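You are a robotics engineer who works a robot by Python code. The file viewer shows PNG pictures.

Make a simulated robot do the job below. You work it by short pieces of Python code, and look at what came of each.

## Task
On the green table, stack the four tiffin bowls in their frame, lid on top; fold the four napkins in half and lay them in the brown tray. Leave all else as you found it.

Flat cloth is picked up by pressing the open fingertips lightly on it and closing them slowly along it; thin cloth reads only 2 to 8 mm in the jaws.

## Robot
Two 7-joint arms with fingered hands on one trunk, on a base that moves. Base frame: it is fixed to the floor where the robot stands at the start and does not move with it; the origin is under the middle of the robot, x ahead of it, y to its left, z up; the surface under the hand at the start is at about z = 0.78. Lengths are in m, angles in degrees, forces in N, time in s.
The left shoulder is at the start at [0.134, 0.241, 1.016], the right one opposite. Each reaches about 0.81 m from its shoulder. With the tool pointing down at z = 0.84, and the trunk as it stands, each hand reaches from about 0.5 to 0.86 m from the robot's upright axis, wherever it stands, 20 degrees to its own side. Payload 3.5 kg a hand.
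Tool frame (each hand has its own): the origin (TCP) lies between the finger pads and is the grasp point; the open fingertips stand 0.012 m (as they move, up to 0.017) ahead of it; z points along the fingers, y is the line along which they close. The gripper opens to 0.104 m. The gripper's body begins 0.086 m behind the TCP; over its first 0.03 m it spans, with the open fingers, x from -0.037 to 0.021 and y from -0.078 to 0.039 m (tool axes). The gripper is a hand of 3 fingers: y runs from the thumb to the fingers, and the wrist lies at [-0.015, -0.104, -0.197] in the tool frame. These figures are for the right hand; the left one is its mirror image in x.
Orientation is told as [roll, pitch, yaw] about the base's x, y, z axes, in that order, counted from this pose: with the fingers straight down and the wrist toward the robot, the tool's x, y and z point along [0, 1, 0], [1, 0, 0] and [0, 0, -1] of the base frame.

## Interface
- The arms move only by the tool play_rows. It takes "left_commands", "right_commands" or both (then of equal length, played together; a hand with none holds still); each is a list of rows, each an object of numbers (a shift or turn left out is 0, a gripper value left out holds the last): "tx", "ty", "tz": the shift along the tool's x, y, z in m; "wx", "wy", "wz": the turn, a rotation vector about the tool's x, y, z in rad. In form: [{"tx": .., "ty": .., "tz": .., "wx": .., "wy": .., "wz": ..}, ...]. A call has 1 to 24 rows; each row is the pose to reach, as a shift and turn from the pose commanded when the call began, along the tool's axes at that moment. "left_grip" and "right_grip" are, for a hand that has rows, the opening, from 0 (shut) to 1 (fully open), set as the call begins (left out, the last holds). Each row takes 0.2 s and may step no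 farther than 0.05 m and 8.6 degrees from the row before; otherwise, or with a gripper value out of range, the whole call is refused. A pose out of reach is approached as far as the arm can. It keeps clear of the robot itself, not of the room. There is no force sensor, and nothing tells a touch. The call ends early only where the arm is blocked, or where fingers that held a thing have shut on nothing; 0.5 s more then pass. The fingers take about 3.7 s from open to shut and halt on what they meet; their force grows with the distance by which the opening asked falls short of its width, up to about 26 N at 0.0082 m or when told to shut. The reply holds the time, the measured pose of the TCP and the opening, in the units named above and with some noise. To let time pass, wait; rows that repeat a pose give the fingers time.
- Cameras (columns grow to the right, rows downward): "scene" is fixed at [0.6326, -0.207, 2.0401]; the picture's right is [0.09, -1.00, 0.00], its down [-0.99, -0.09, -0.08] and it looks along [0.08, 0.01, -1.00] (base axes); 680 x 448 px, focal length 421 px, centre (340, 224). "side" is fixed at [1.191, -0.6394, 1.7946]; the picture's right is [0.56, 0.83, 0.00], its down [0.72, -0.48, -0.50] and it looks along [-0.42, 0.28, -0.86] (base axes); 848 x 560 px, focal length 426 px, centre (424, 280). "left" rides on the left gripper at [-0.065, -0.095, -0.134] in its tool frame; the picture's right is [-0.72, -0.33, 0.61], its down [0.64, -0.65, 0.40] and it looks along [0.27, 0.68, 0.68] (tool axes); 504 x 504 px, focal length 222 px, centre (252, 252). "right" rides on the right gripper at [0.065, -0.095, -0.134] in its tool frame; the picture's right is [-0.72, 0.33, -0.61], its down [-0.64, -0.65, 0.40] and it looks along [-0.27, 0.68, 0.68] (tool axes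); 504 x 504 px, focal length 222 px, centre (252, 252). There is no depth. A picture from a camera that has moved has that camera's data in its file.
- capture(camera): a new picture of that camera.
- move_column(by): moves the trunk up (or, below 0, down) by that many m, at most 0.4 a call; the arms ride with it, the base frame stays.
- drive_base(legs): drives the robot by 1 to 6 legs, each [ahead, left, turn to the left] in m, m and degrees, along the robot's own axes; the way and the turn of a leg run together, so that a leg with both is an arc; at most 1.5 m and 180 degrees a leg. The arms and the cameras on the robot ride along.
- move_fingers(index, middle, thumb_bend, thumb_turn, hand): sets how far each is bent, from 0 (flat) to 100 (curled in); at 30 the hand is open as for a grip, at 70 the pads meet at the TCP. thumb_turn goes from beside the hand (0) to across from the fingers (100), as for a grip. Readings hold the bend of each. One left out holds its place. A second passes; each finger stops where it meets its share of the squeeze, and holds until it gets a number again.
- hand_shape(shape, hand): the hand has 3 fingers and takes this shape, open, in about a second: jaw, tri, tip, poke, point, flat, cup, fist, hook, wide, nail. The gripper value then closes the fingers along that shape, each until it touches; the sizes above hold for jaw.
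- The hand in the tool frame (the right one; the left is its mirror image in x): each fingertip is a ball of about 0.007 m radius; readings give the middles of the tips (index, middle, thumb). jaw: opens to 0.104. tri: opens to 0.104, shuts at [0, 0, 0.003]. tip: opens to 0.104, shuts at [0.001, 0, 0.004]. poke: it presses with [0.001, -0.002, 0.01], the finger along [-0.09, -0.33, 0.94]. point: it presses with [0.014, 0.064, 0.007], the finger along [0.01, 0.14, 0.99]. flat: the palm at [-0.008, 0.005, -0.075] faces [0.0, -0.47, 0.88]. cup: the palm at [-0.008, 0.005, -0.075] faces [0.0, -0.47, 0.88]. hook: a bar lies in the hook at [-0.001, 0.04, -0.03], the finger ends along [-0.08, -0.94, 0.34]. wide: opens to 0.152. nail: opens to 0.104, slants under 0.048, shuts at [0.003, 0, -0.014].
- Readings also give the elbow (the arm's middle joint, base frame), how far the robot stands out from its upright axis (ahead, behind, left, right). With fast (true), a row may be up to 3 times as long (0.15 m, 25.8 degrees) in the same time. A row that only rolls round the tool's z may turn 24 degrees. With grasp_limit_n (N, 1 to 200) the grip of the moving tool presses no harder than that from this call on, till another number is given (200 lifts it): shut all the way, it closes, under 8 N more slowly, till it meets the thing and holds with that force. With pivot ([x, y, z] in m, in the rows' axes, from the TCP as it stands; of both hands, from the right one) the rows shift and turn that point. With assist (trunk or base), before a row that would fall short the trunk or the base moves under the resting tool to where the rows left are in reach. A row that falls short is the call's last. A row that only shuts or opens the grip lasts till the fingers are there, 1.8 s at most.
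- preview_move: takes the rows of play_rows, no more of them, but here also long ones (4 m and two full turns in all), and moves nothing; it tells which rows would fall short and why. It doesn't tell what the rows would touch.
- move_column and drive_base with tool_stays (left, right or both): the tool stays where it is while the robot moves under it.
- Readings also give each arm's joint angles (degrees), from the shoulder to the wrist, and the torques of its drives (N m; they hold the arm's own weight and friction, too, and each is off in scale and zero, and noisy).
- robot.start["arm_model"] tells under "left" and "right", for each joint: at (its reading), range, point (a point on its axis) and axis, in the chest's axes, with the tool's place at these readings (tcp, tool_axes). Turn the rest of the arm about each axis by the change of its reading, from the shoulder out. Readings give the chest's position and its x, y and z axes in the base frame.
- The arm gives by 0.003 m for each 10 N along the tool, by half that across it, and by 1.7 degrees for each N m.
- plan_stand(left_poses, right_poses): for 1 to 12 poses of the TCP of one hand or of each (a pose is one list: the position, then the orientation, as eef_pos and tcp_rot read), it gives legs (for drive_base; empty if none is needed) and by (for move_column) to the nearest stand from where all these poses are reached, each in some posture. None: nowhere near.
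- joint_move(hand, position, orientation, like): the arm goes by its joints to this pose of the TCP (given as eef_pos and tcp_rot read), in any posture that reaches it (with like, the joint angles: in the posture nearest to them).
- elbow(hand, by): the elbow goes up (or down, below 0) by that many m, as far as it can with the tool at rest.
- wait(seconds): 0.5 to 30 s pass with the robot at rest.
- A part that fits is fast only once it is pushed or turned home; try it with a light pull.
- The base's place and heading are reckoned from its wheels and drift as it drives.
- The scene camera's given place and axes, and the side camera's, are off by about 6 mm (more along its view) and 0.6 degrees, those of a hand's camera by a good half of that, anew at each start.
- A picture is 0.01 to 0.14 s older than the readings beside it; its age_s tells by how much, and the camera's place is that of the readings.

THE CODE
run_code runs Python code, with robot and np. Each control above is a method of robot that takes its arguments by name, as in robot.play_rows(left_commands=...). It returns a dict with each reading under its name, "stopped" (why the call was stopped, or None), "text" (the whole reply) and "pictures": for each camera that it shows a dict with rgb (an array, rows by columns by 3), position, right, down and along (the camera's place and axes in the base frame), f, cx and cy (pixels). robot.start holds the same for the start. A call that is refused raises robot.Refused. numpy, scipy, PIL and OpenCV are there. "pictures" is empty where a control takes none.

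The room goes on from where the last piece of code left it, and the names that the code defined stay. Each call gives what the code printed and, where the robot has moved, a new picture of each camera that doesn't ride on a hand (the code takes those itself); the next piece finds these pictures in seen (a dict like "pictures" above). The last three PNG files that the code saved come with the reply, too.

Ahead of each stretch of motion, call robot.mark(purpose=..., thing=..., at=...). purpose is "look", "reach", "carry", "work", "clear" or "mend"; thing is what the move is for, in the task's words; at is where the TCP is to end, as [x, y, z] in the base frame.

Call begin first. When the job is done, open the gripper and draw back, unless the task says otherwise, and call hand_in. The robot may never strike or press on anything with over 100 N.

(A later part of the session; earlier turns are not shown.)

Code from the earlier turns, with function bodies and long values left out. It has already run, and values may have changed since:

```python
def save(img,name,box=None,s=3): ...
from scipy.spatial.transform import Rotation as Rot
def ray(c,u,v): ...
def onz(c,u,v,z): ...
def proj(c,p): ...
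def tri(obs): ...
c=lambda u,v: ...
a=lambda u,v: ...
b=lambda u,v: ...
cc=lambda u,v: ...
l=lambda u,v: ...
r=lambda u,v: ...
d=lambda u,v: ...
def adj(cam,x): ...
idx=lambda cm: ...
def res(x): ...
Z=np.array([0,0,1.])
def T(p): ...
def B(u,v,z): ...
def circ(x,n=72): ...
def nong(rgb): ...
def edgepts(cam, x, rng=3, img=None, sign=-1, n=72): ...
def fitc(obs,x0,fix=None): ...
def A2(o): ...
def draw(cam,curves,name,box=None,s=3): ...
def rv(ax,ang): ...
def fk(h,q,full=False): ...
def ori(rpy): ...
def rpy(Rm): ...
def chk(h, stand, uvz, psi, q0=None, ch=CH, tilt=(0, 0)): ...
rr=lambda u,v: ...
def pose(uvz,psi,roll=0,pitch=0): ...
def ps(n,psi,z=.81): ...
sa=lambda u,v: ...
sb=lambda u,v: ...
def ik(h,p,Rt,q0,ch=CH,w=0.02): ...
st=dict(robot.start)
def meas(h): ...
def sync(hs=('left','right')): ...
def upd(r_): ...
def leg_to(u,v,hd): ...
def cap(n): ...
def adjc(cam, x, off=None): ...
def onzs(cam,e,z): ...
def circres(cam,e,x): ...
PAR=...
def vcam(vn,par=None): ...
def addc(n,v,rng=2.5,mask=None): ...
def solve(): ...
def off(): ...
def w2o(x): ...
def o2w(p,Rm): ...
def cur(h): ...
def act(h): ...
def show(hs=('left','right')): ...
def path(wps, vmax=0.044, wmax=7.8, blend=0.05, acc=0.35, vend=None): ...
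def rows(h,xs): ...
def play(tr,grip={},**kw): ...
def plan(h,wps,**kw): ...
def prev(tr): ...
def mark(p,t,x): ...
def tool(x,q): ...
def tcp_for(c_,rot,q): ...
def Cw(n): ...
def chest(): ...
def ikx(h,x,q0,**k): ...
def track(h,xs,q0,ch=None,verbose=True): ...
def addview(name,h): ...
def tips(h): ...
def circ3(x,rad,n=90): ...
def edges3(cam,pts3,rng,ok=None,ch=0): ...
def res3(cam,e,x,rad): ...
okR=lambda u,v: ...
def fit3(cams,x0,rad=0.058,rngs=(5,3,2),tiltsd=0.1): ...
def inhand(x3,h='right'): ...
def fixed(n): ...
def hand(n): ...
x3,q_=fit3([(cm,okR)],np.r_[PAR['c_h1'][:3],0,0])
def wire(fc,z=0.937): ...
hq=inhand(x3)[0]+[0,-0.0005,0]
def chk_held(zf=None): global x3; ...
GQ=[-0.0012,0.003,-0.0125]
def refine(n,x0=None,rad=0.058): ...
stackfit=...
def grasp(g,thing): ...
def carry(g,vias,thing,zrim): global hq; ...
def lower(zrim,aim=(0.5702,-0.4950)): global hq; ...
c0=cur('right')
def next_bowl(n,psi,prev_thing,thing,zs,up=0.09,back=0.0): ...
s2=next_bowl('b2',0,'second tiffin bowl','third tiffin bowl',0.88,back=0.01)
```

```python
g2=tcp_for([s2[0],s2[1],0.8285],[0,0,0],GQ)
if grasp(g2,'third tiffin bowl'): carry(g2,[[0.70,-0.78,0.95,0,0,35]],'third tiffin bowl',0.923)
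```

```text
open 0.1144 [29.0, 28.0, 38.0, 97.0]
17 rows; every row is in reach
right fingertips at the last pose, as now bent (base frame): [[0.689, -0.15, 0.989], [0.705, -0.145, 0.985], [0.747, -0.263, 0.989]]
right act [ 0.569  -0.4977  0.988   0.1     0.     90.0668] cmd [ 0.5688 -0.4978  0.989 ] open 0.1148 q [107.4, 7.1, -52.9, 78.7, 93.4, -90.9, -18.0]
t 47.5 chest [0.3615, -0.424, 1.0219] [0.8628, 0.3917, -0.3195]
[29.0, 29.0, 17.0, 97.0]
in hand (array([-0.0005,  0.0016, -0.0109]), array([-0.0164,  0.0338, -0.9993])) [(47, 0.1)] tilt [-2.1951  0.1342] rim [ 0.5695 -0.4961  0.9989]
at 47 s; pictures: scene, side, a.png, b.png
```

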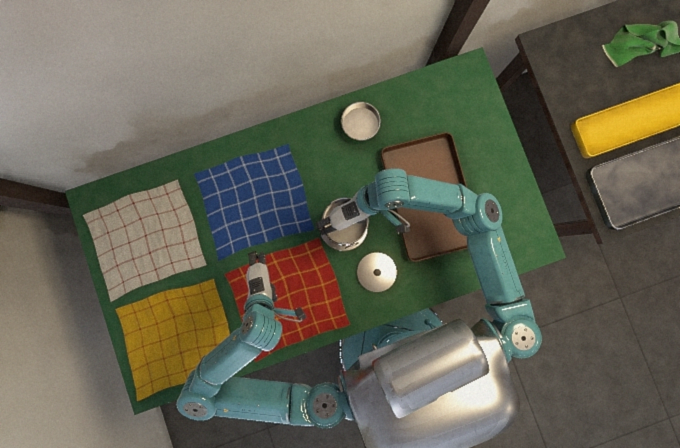

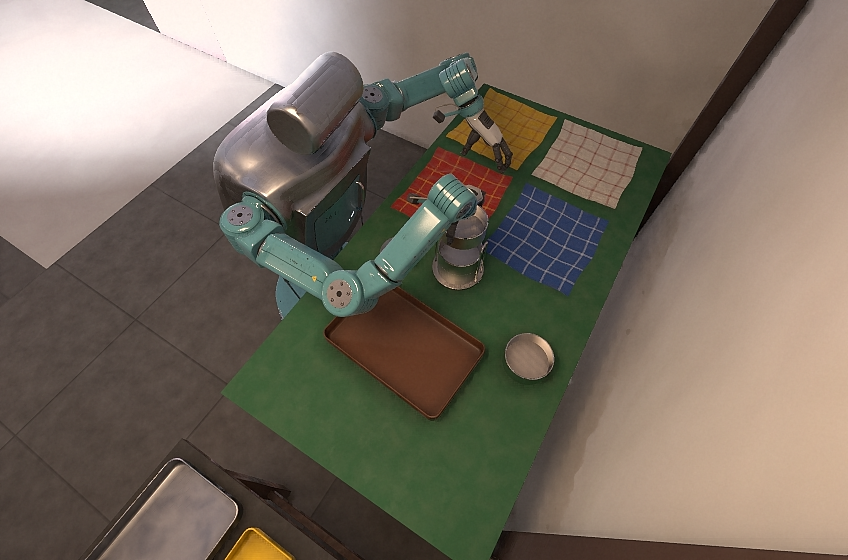

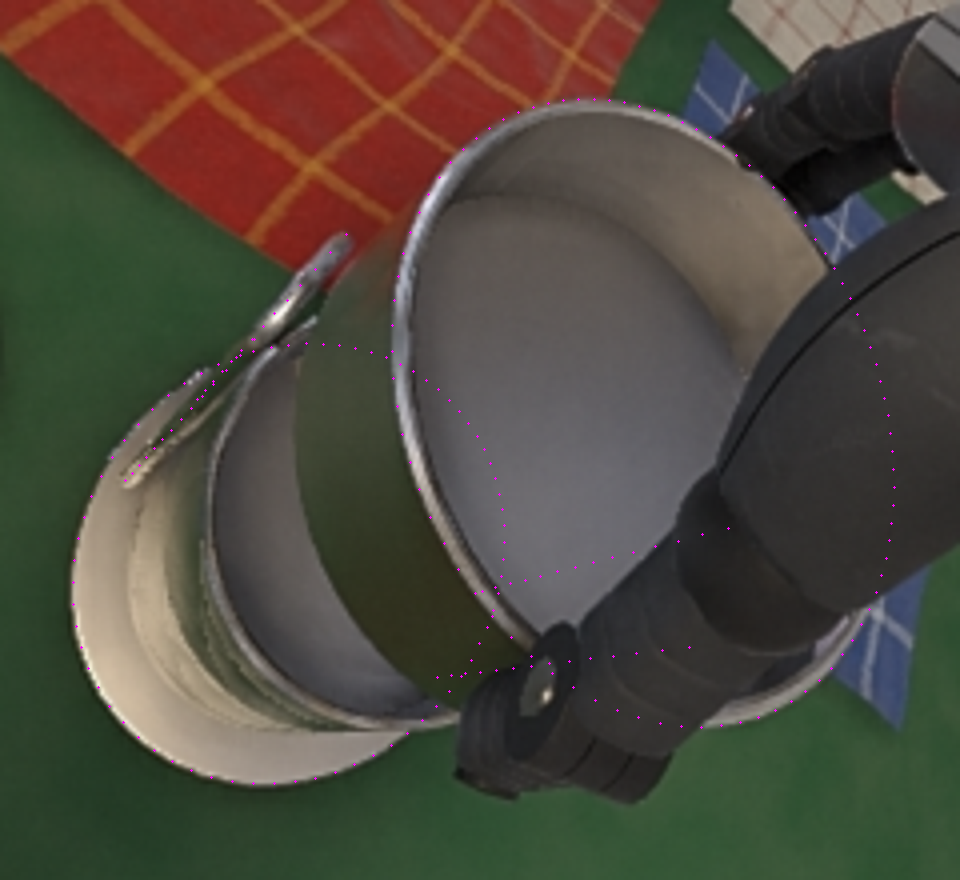

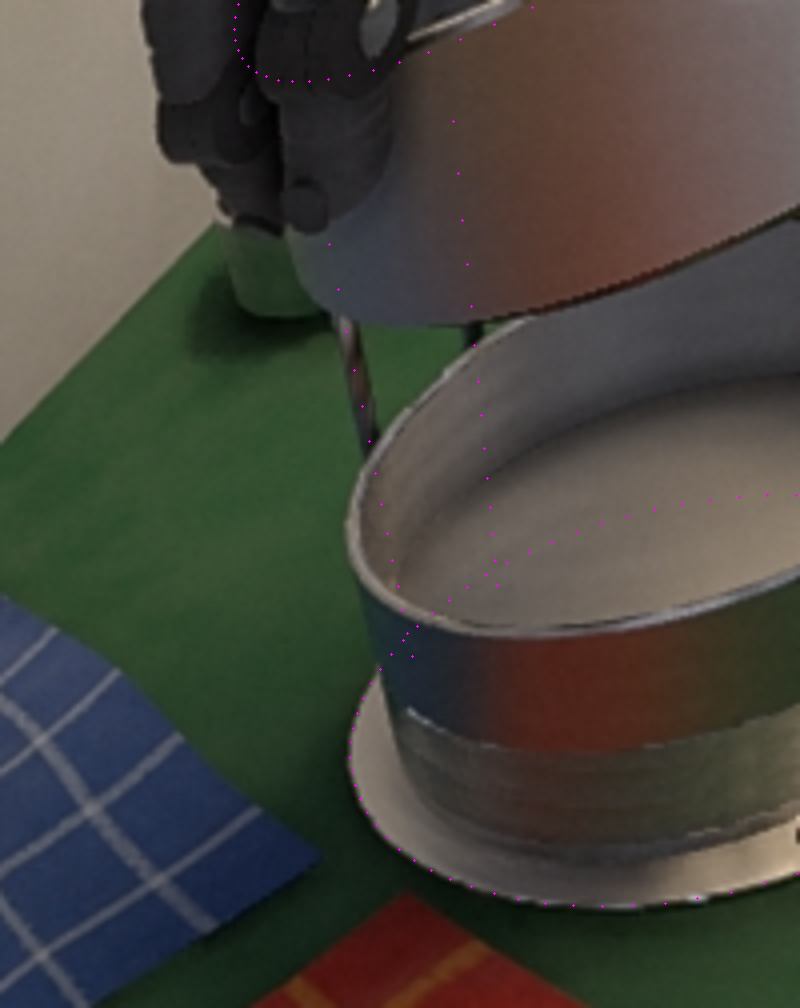

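```python
def lower(zrim,aim=(0.5703,-0.4952),bias=(-0.002,0.008,0)):
    global hq
    hq,nq=inhand(x3); nq=nq-np.array(bias); nq/=np.linalg.norm(nq)
    Rm=ori([0,0,90]); nw=Rm@nq; rot=rpy(Rot.from_rotvec(np.cross(nw,Z)).as_matrix()@Rm); print('rot',rot)
    a2=tcp_for([aim[0]-0.0003,aim[1]+0.0004,zrim],rot,hq); c0=cur('right')
    a1=a2.copy(); a1[2]=c0[2]-0.006
    play({'right':plan('right',[a1,a2],vmax=0.02,blend=0.003,acc=0.25,vend=0.08)}); show(['right']); print(st['right_bend'],st['right_joint torques']); chk_held()
lower(0.9205)
```

```text
rot [-0.8271 -1.4785 90.0107]
right act [ 0.5701 -0.4963  0.9121 -0.9    -1.8    90.1668] cmd [ 0.5696 -0.4961  0.9096] open 0.1129 q [96.8, 10.9, -55.5, 87.2, 87.6, -84.0, -19.3]
t 50.1 chest [0.3611, -0.4242, 1.0221] [0.863, 0.3918, -0.319]
[29.0, 29.0, 19.0, 97.0] [8.0, -0.89, 4.94, 2.05, -0.19, 0.11, 0.12]
in hand (array([-0.0006,  0.0015, -0.0106]), array([-0.0205,  0.0352, -0.9992])) [(44, 0.1)] tilt [-0.3136  0.161 ] rim [ 0.5705 -0.4951  0.9228]
at 50 s; pictures: scene, side, a.png, b.png
```

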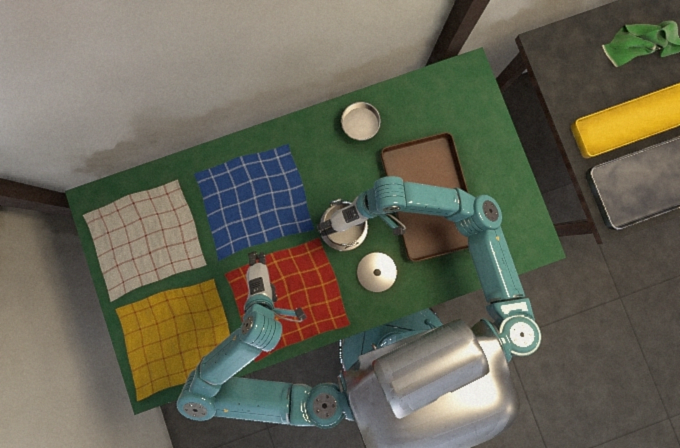

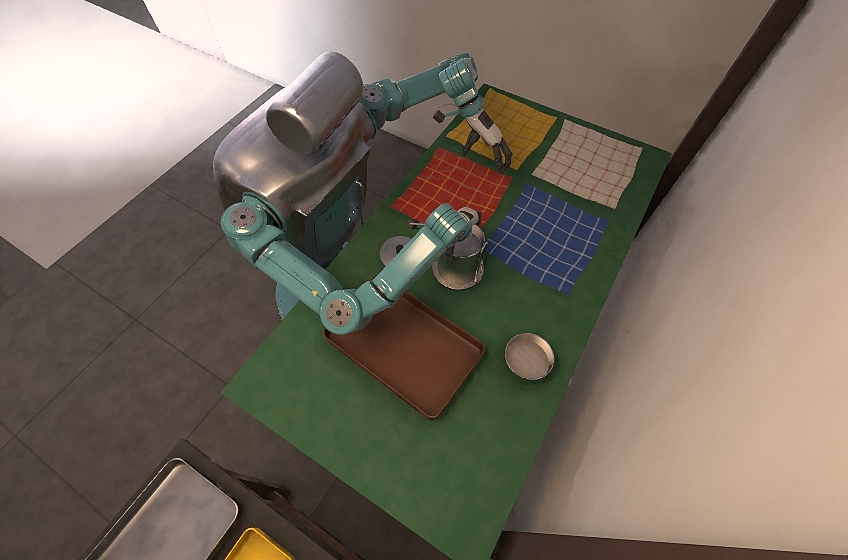

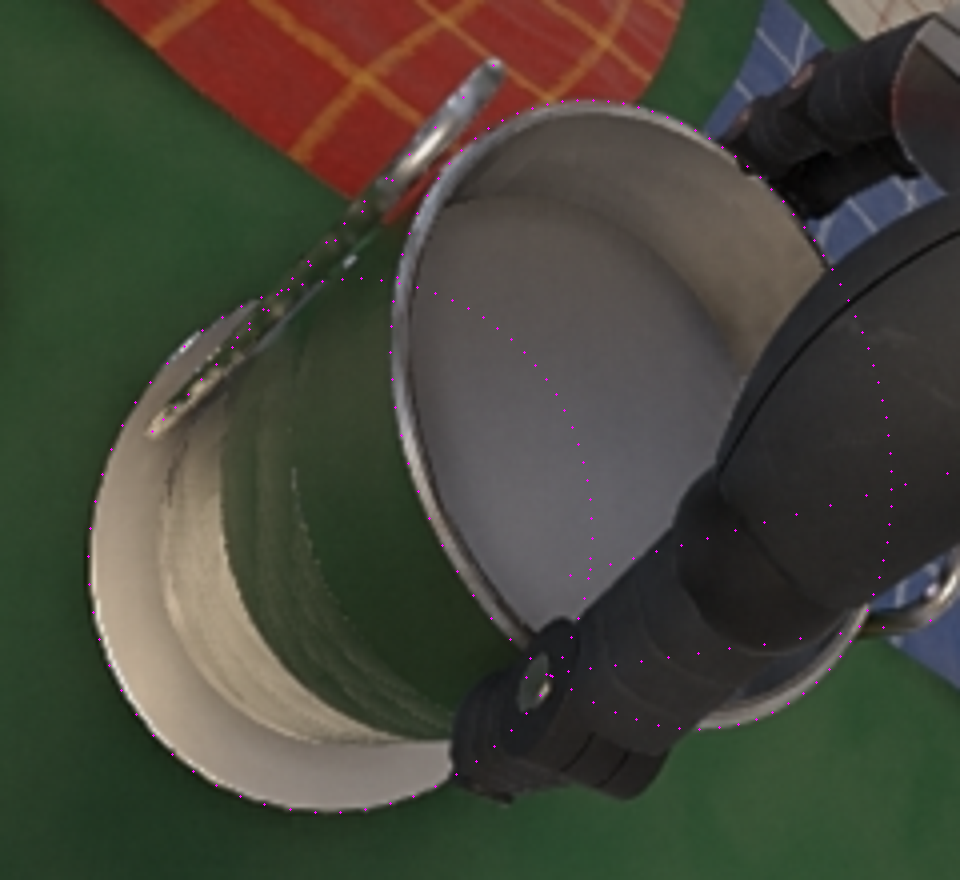

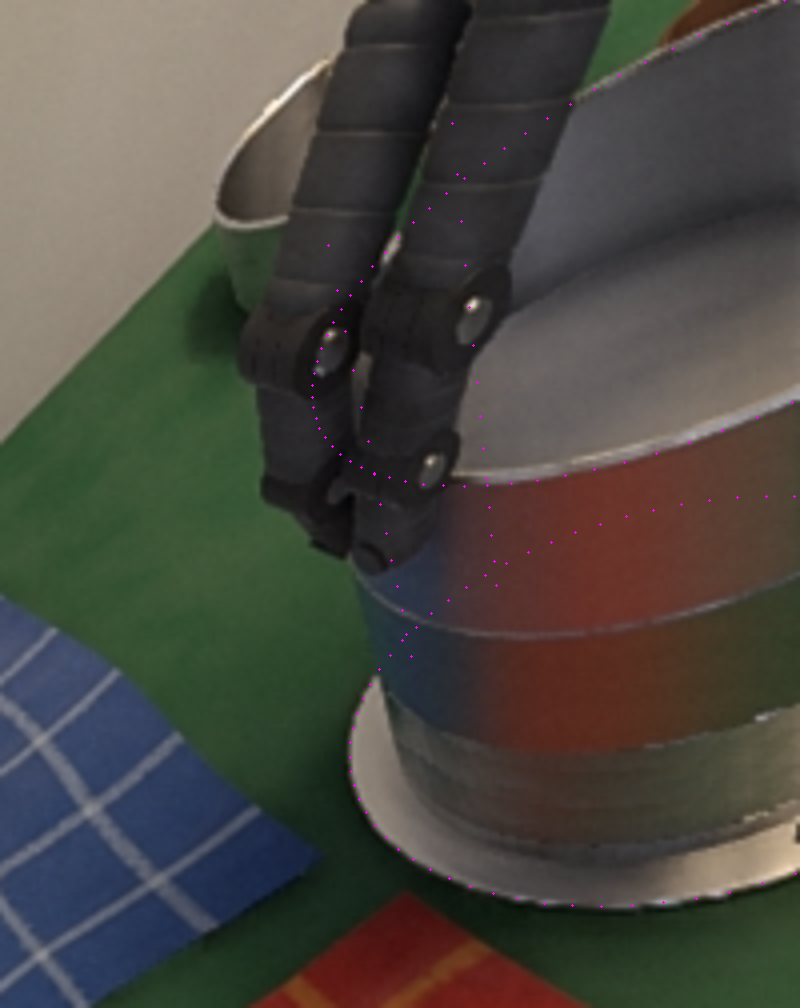

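```python
c0=cur('right'); ROT1=[0,-2,5]
g=tcp_for(Cw('b1'),ROT1,GQ)
w1=c0+[0,0,0.07,0,0,0]; w2=c0+[0.01,-0.15,0.07,0,0,0]
tr=plan('right',[w1,w2,g+[-0.03,-0.02,0.10,0,0,5],g+[-0.002,0,0.035,0,0,0]],blend=[.03,.06,.05])
r_=prev({'right':np.vstack([tr,g,g+[-0.004,0,0.05,0,0,0]])})
if 'every row' in r_['text']:
    mark('clear','third tiffin bowl',w1)
    play({'right':[c0+[0,0,0.002,0,0,0]]*3},grip={'right':0.92}); print(st['right_opening'])
    if st['right_opening']>0.128:
        mark('reach','fourth tiffin bowl',g); play({'right':tr}); show(['right']); s1=refine('b1'); stackfit(0.923)
```

```text
20 rows; every row is in reach
right fingertips at the last pose, as now bent (base frame): [[1.081, -0.193, 0.868], [1.088, -0.209, 0.864], [0.973, -0.261, 0.864]]
0.1338
right act [ 0.8408 -0.6489  0.8509  0.1    -1.9     4.9668] cmd [ 0.8408 -0.6478  0.8513] open 0.1402 q [104.5, 1.2, -61.6, 30.4, 49.0, -63.8, 22.6]
t 55.3 chest [0.3612, -0.4241, 1.0225] [0.8631, 0.3918, -0.3188]
b1 seen [ 0.8465 -0.6487  0.8291] model [ 0.8454 -0.6488  0.8289] [(51, 0.1)]
stack [ 0.5705 -0.4954  0.9231] [-0.1794 -0.3591] [(72, 0.29), (79, 0.2), (48, 0.14)]
at 55 s; pictures: scene, side, a.png, b.png, c.png
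```

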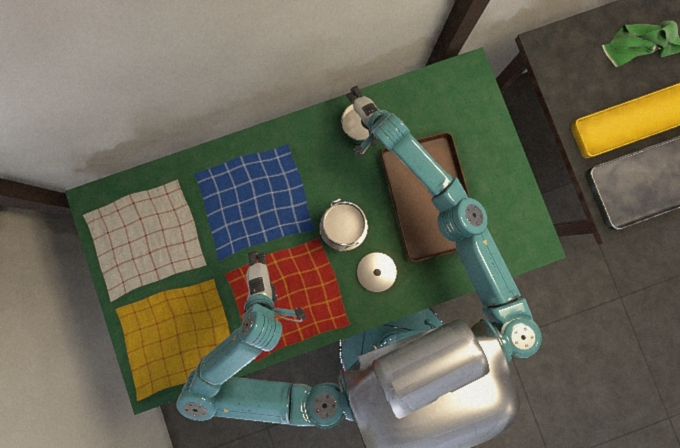

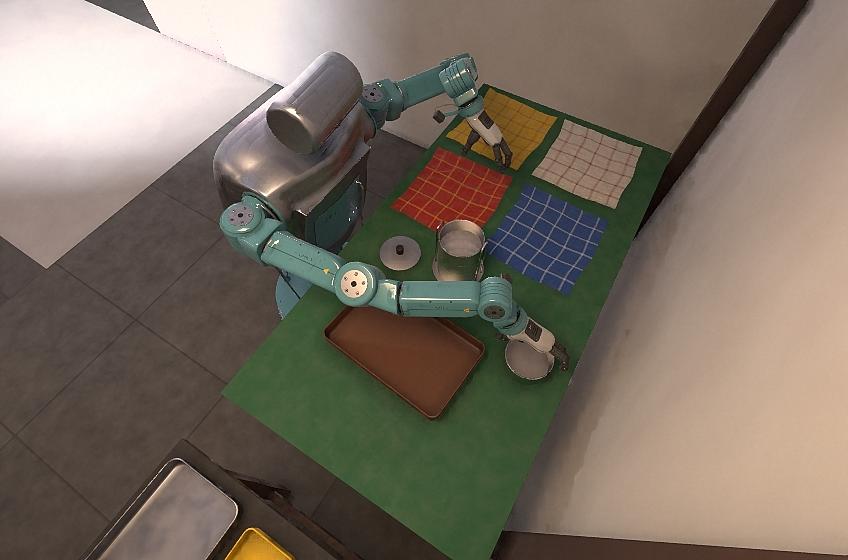

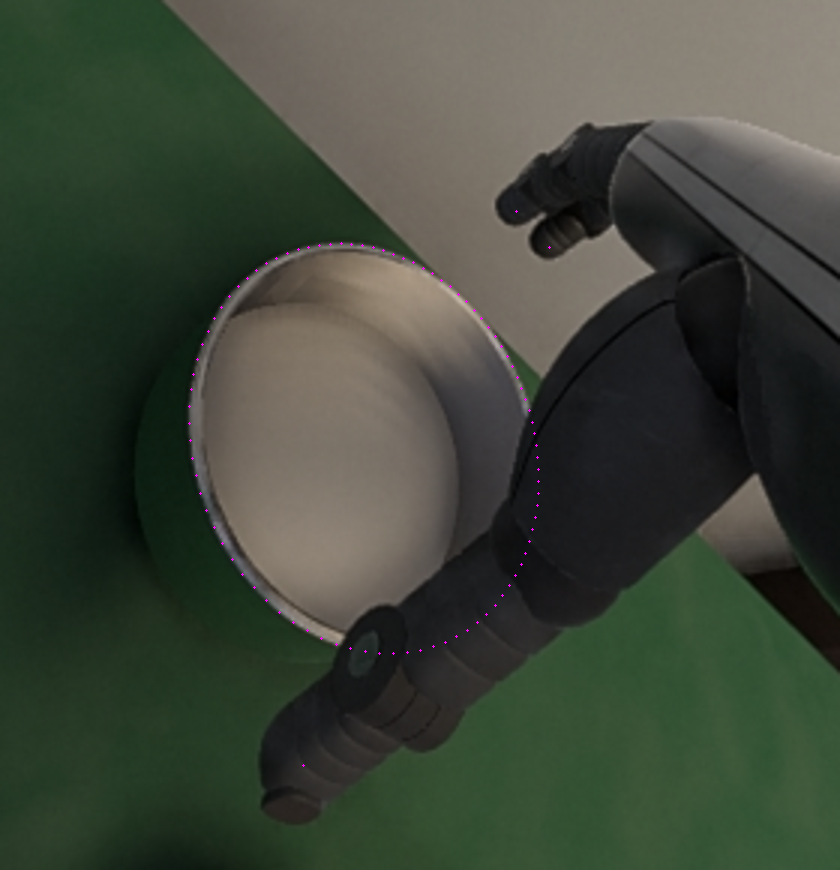

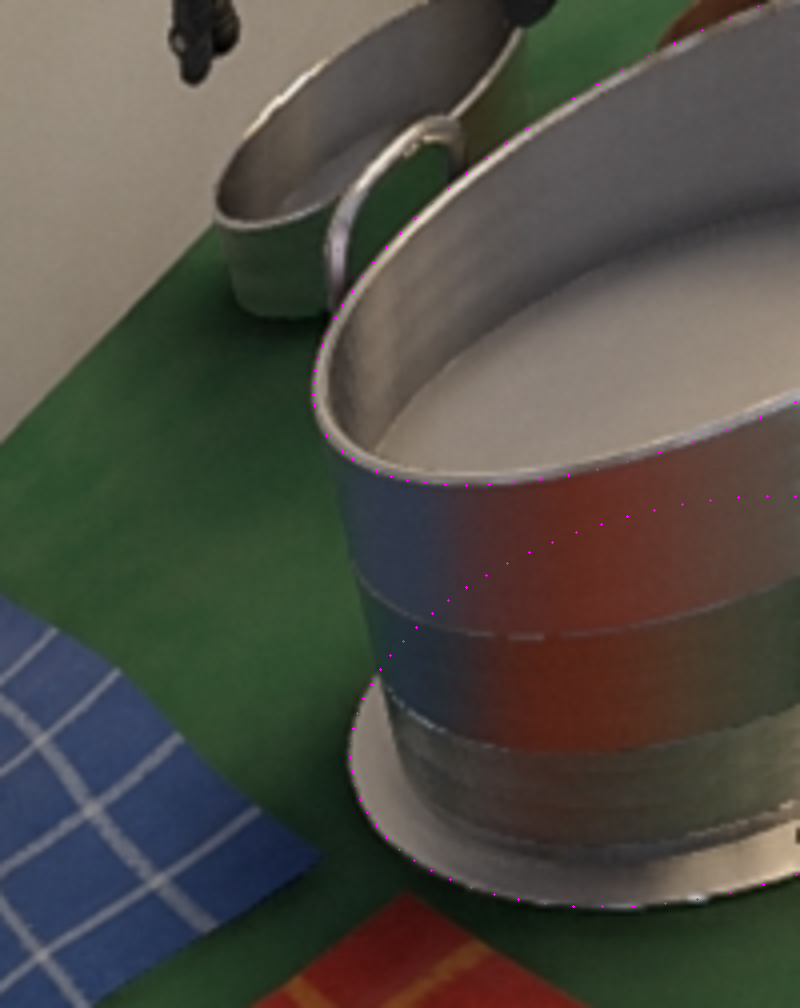

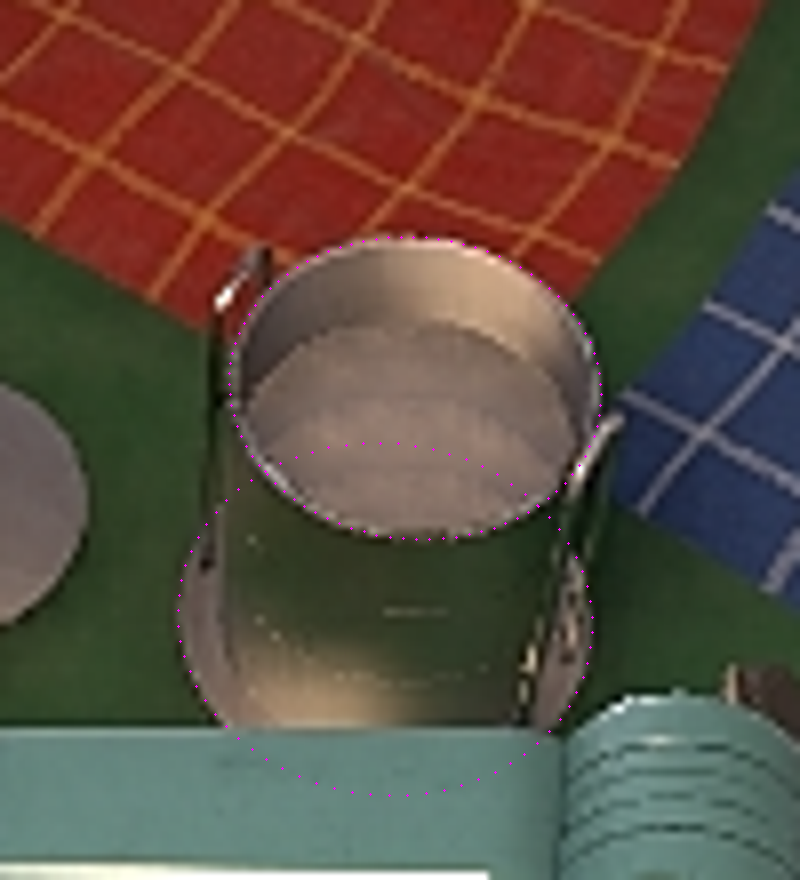

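```python
g1=tcp_for([s1[0],s1[1],0.8280],ROT1,GQ)
if grasp(g1,'fourth tiffin bowl'): carry(g1+[-0.008,0,0,0,0,0],[[0.71,-0.65,0.97,0,-2,40]],'fourth tiffin bowl',0.966)
```

```text
open 0.1148 [28.0, 29.0, 19.0, 97.0]
17 rows; every row is in reach
right fingertips at the last pose, as now bent (base frame): [[0.689, -0.15, 0.989], [0.705, -0.145, 0.985], [0.747, -0.263, 0.989]]
right act [ 0.5688 -0.4986  0.9881  0.1     0.     89.8668] cmd [ 0.5688 -0.4978  0.989 ] open 0.1151 q [106.4, 6.7, -51.5, 78.9, 92.1, -92.0, -17.6]
t 62.5 chest [0.3612, -0.4241, 1.0226] [0.8631, 0.3919, -0.3186]
[29.0, 29.0, 14.0, 97.0]
in hand (array([ 0.0007,  0.0016, -0.0115]), array([ 0.017 ,  0.0732, -0.9972])) [(50, 0.11)] tilt [-3.4526 -2.5429] rim [ 0.5681 -0.497   0.9996]
at 62 s; pictures: scene, side, a.png, b.png
```

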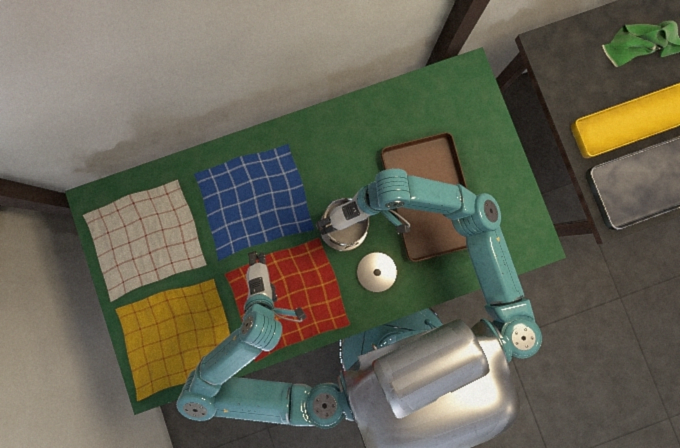

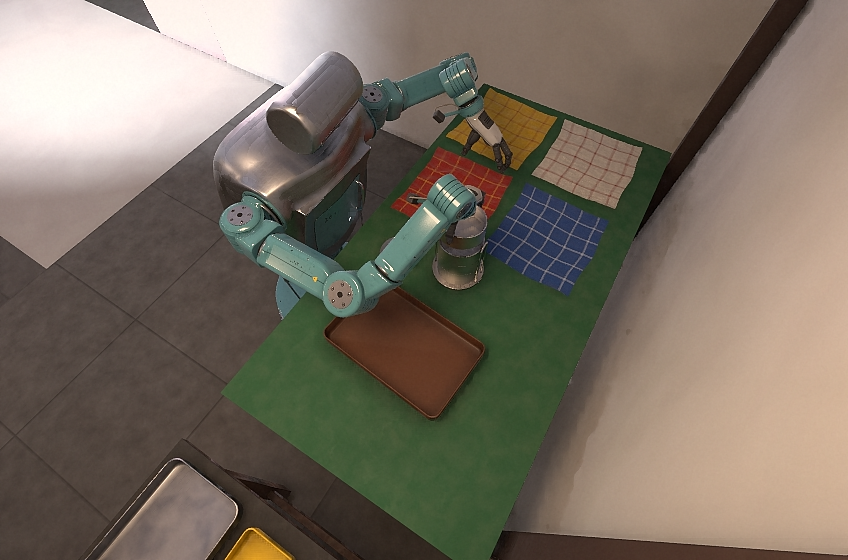

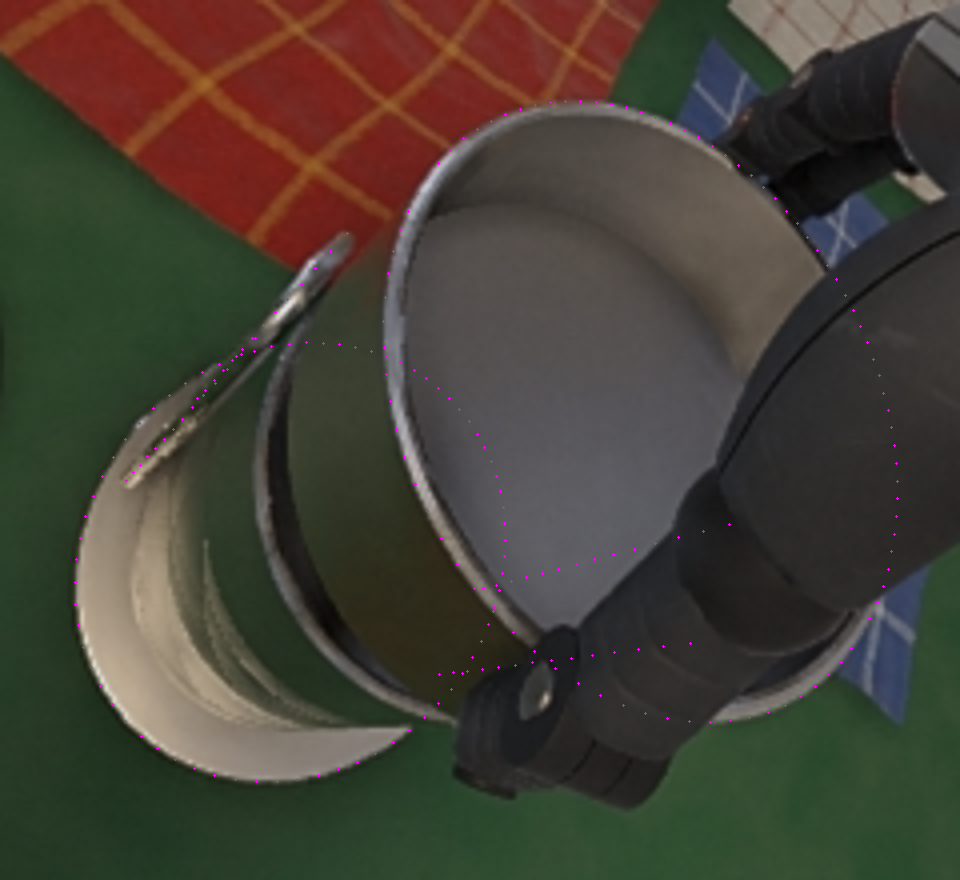

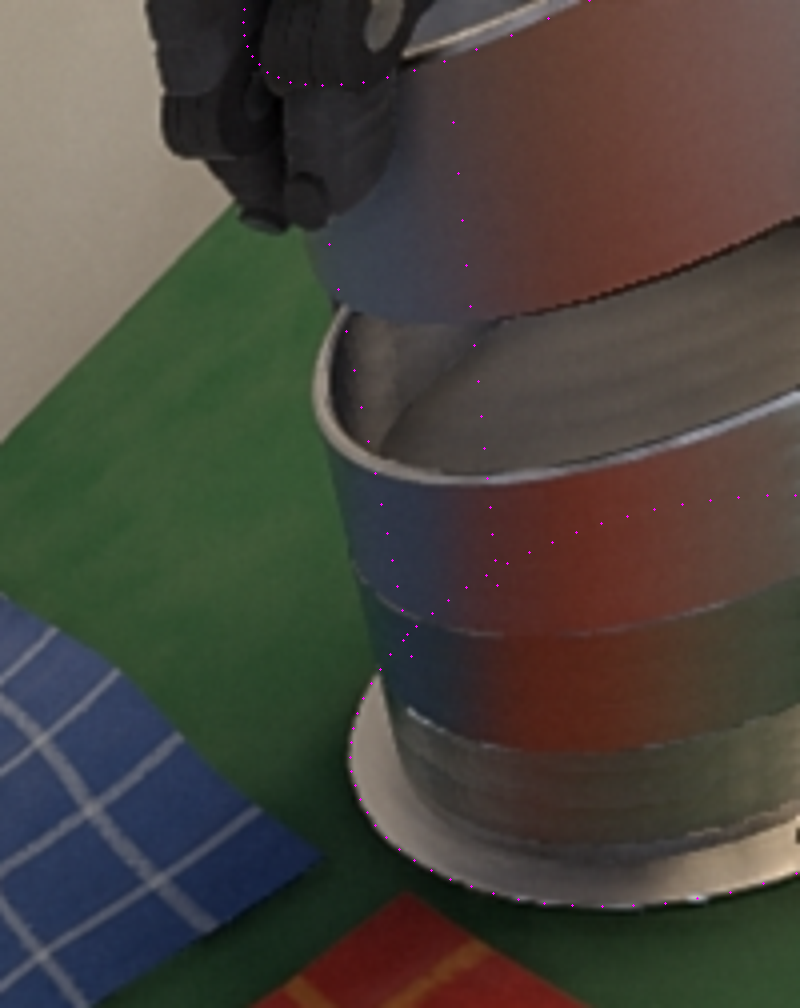

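```python
lower(0.9635)
```

```text
rot [ 1.0929 -3.7367 89.9643]
right act [ 0.5708 -0.4956  0.954   1.     -4.     89.7668] cmd [ 0.5705 -0.4956  0.9519] open 0.1155 q [100.6, 9.6, -52.4, 83.2, 91.6, -86.3, -18.7]
t 64.3 chest [0.3611, -0.4241, 1.0222] [0.863, 0.3918, -0.3188]
[30.0, 30.0, 12.0, 97.0] [8.25, -0.22, 5.05, 2.04, -0.22, 0.06, 0.1]
in hand (array([ 0.0007,  0.0008, -0.012 ]), array([ 0.0124,  0.0742, -0.9972])) [(49, 0.1)] tilt [-0.3532  0.156 ] rim [ 0.5704 -0.4956  0.966 ]
at 64 s; pictures: scene, side, a.png, b.png
```

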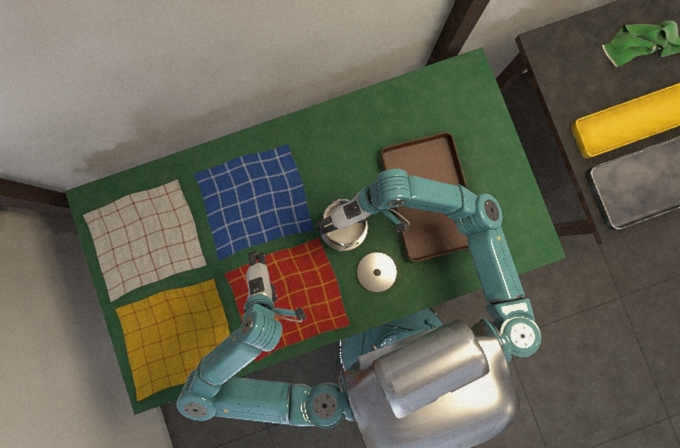

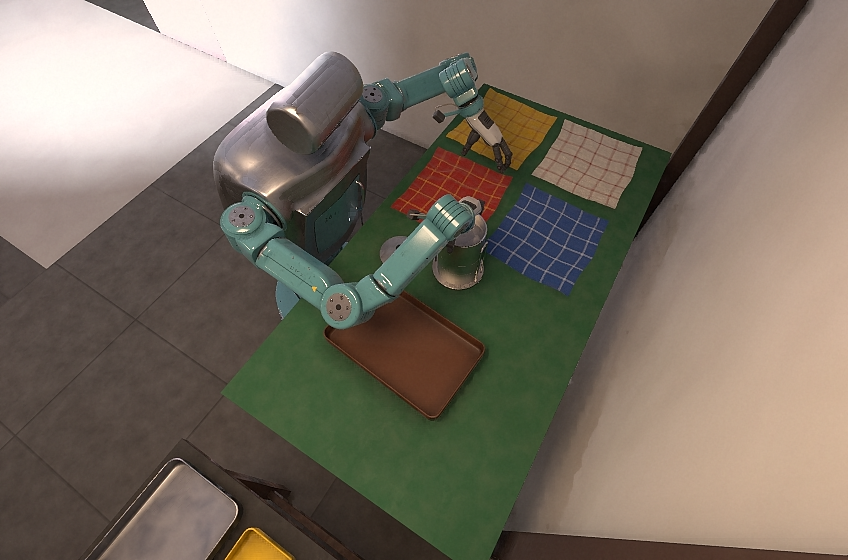

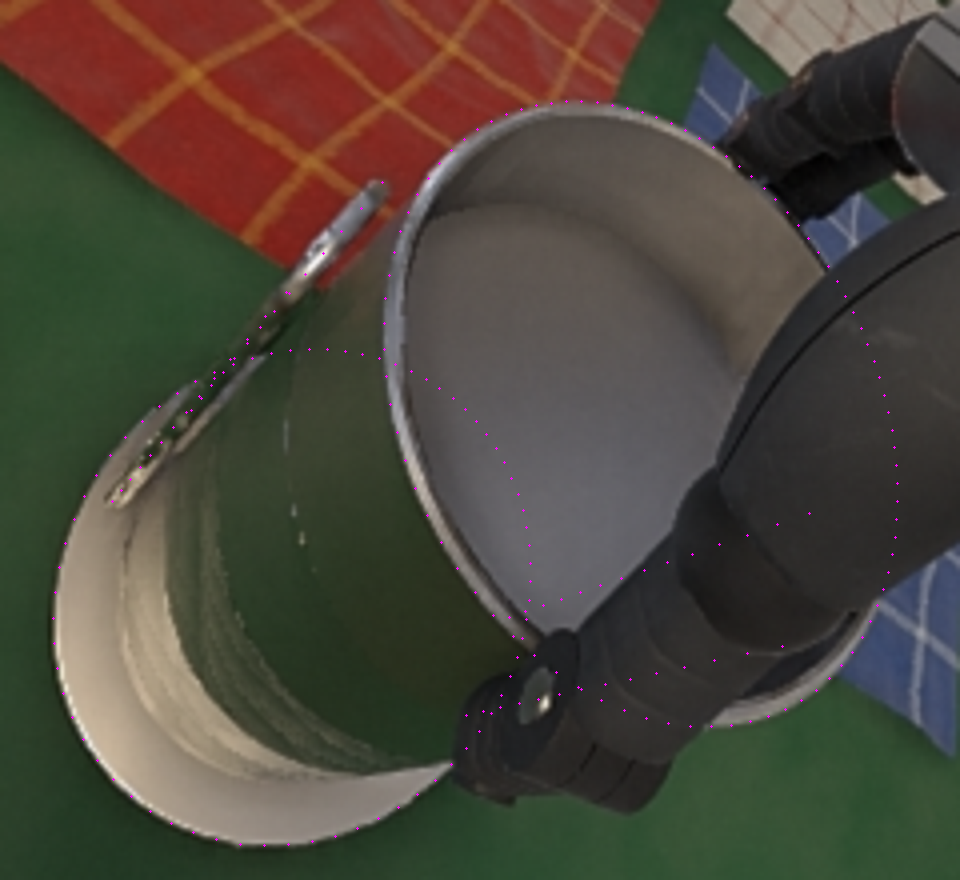

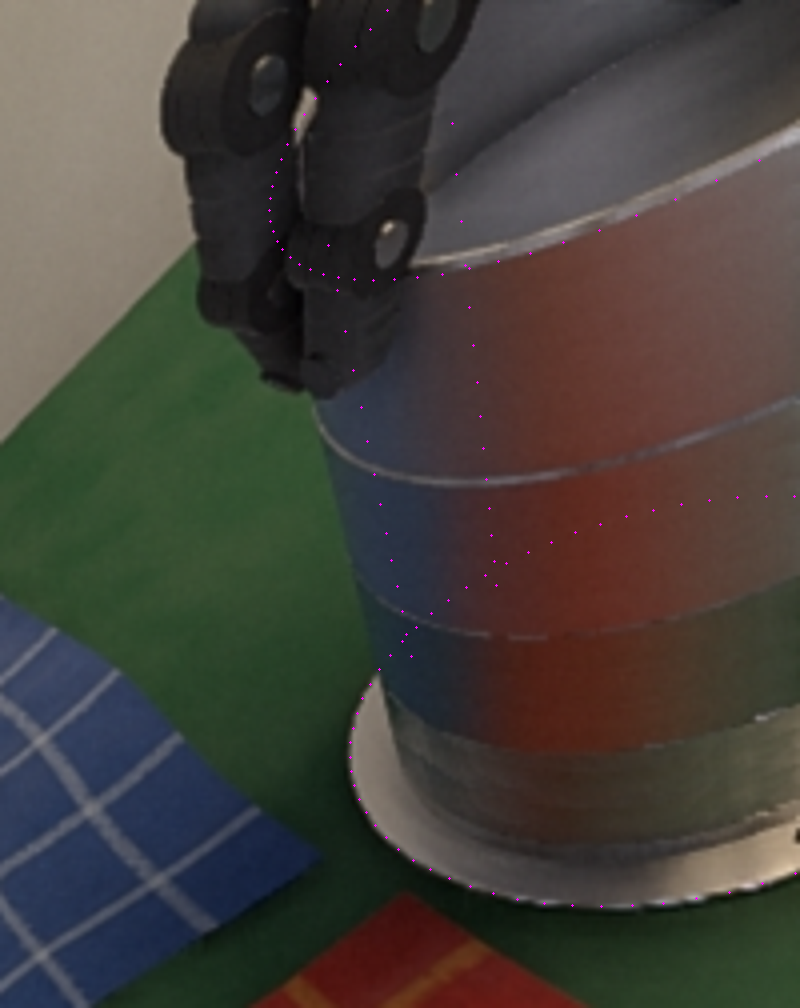

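```python
lid=Cw('lid'); print(lid)
def kn(z,r_): return circ([*B(lid[0],lid[1],z),r_],36)
cs=[kn(0.8145,.0105),kn(0.795,.0105),circ(PAR['c_lid'])]
draw(vcam('R0'),cs,'a.png',(60,150,130,210),12); draw(vcam('R2'),cs,'b.png',(100,0,190,70),10); draw(vcam('R4'),cs,'c.png',(0,240,90,350),8)
c0=cur('right')
for psi in(90,100):
    gl=tcp_for([lid[0],lid[1],0.805],[0,0,psi],[-0.002,0,0.006])
    tr=plan('right',[c0+[0,0,0.055,0,0,0],gl+[0,0,0.20,0,0,0],gl+[0,0,0.03,0,0,0],gl],blend=[.02,.06,0.01]); prev({'right':tr})
    o=track('right',tr,st['right_joint angles'],verbose=False); print(np.round(o[-1][0]),max(k[0][1] for k in o),max(k[1] for k in o))
```

```text
[ 0.4088 -0.542   0.7898]
12 rows; every row is in reach
right fingertips at the last pose, as now bent (base frame): [[0.561, -0.259, 0.811], [0.576, -0.255, 0.808], [0.619, -0.371, 0.813]]
[ 80.  27. -63. 132.  74. -79.   6.] 26.696892392076666 2.781950769963872e-16
12 rows; every row is in reach
right fingertips at the last pose, as now bent (base frame): [[0.552, -0.266, 0.811], [0.566, -0.258, 0.808], [0.629, -0.366, 0.813]]
[ 78.  25. -61. 128.  81. -81.  -7.] 25.063812297207967 2.686741566996963e-16
at 64 s; pictures: scene, side, a.png, b.png, c.png
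```

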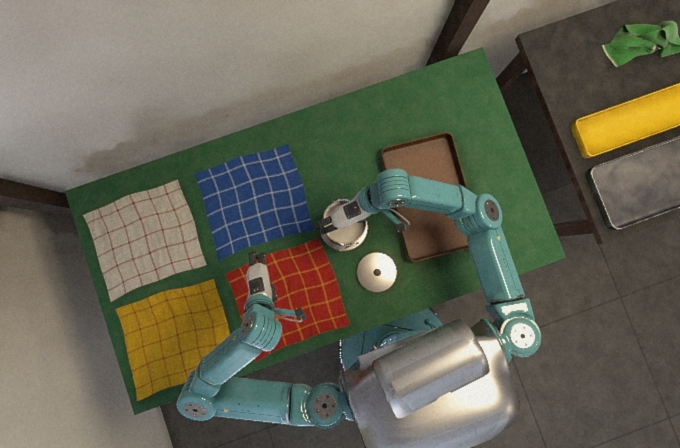

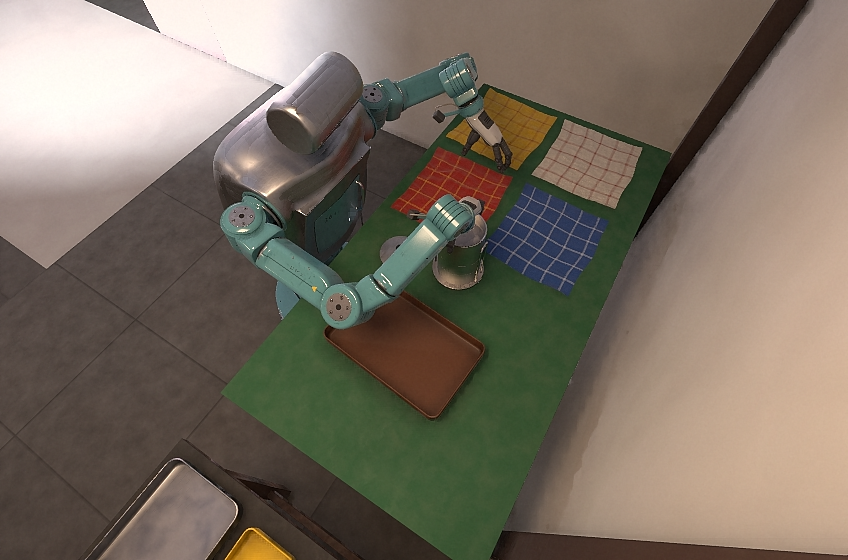

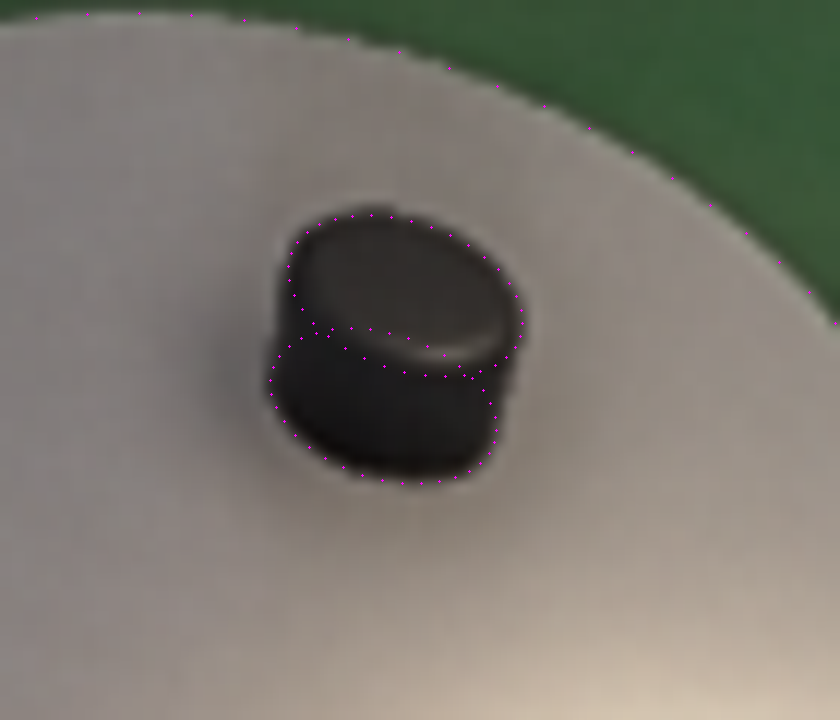

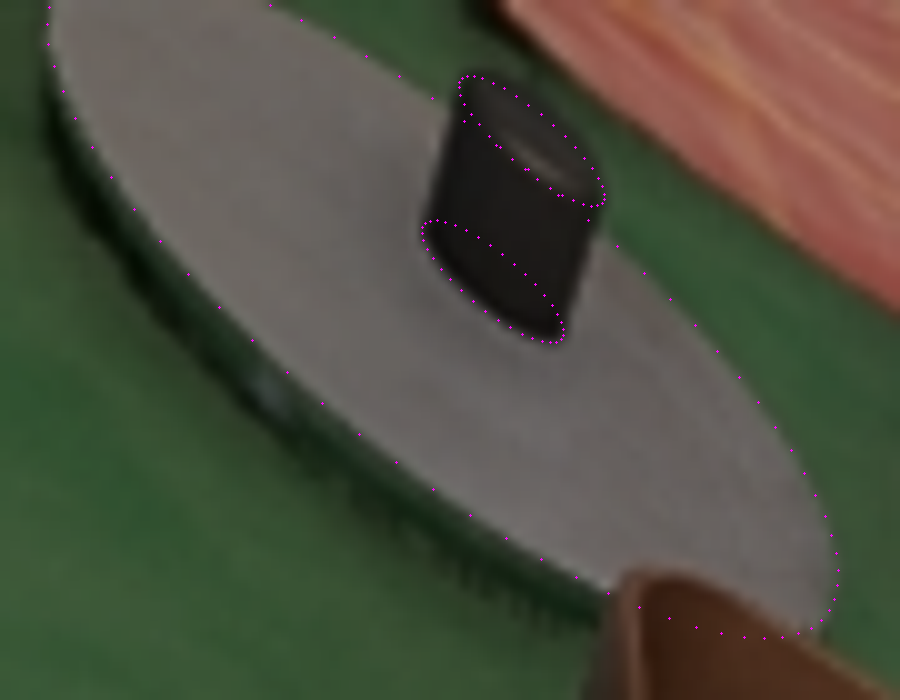

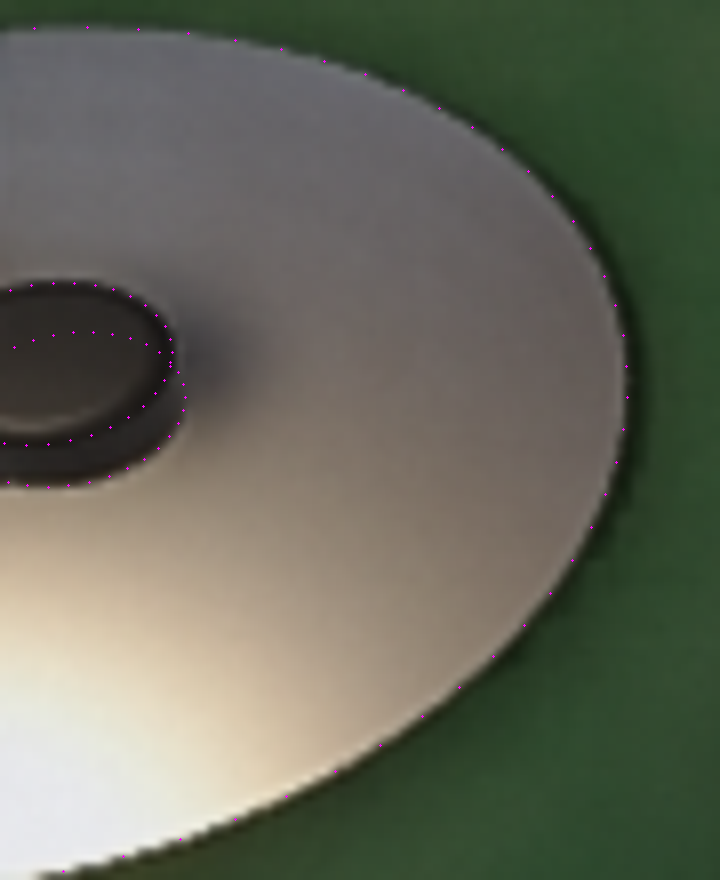

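```python
c0=cur('right'); w1=c0+[0,0,0.055,0,0,0]; w1[3:]=[0,0,90]
mark('clear','fourth tiffin bowl',w1)
play({'right':[c0+[0,0,0.002,0,0,0]]*3},grip={'right':0.92}); print(st['right_opening'])
if st['right_opening']>0.128:
    play({'right':plan('right',[w1+[-0.01,0,0,0,0,0]])})
    gl=tcp_for([lid[0],lid[1],0.805],[0,0,90],[-0.002,0,0.006])
    mark('reach','tiffin lid',gl)
    play({'right':plan('right',[gl+[0,0,0.195,0,0,0],gl+[0,0,0.03,0,0,0]],blend=0.06,vmax=0.035)},grip={'right':0.29})
    show(['right']); print(st['right_fingertips'],st['right_bend'])
    sl=refine('lid',rad=0.0583); stackfit(0.966)
```

```text
0.1376
right act [ 0.407  -0.5422  0.8401 -0.1     0.     89.7668] cmd [ 0.4068 -0.542   0.841 ] open 0.0448 q [85.0, 26.1, -61.7, 132.0, 79.0, -80.0, 8.4]
t 69.3 chest [0.3614, -0.424, 1.022] [0.8629, 0.3918, -0.3193]
[[0.0062, 0.0296, 0.0037], [-0.0109, 0.0289, 0.0031], [0.0001, -0.0301, 0.0036]] [53.0, 53.0, 53.0, 100.0]
lid seen [ 0.4091 -0.5412  0.7899] model [ 0.4088 -0.542   0.7898] [(57, 0.01)]
stack [ 0.5707 -0.4963  0.966 ] [-0.0724 -0.0612] [(77, 0.21), (77, 0.11), (32, 0.09)]
at 69 s; pictures: scene, side, a.png, b.png, c.png
```

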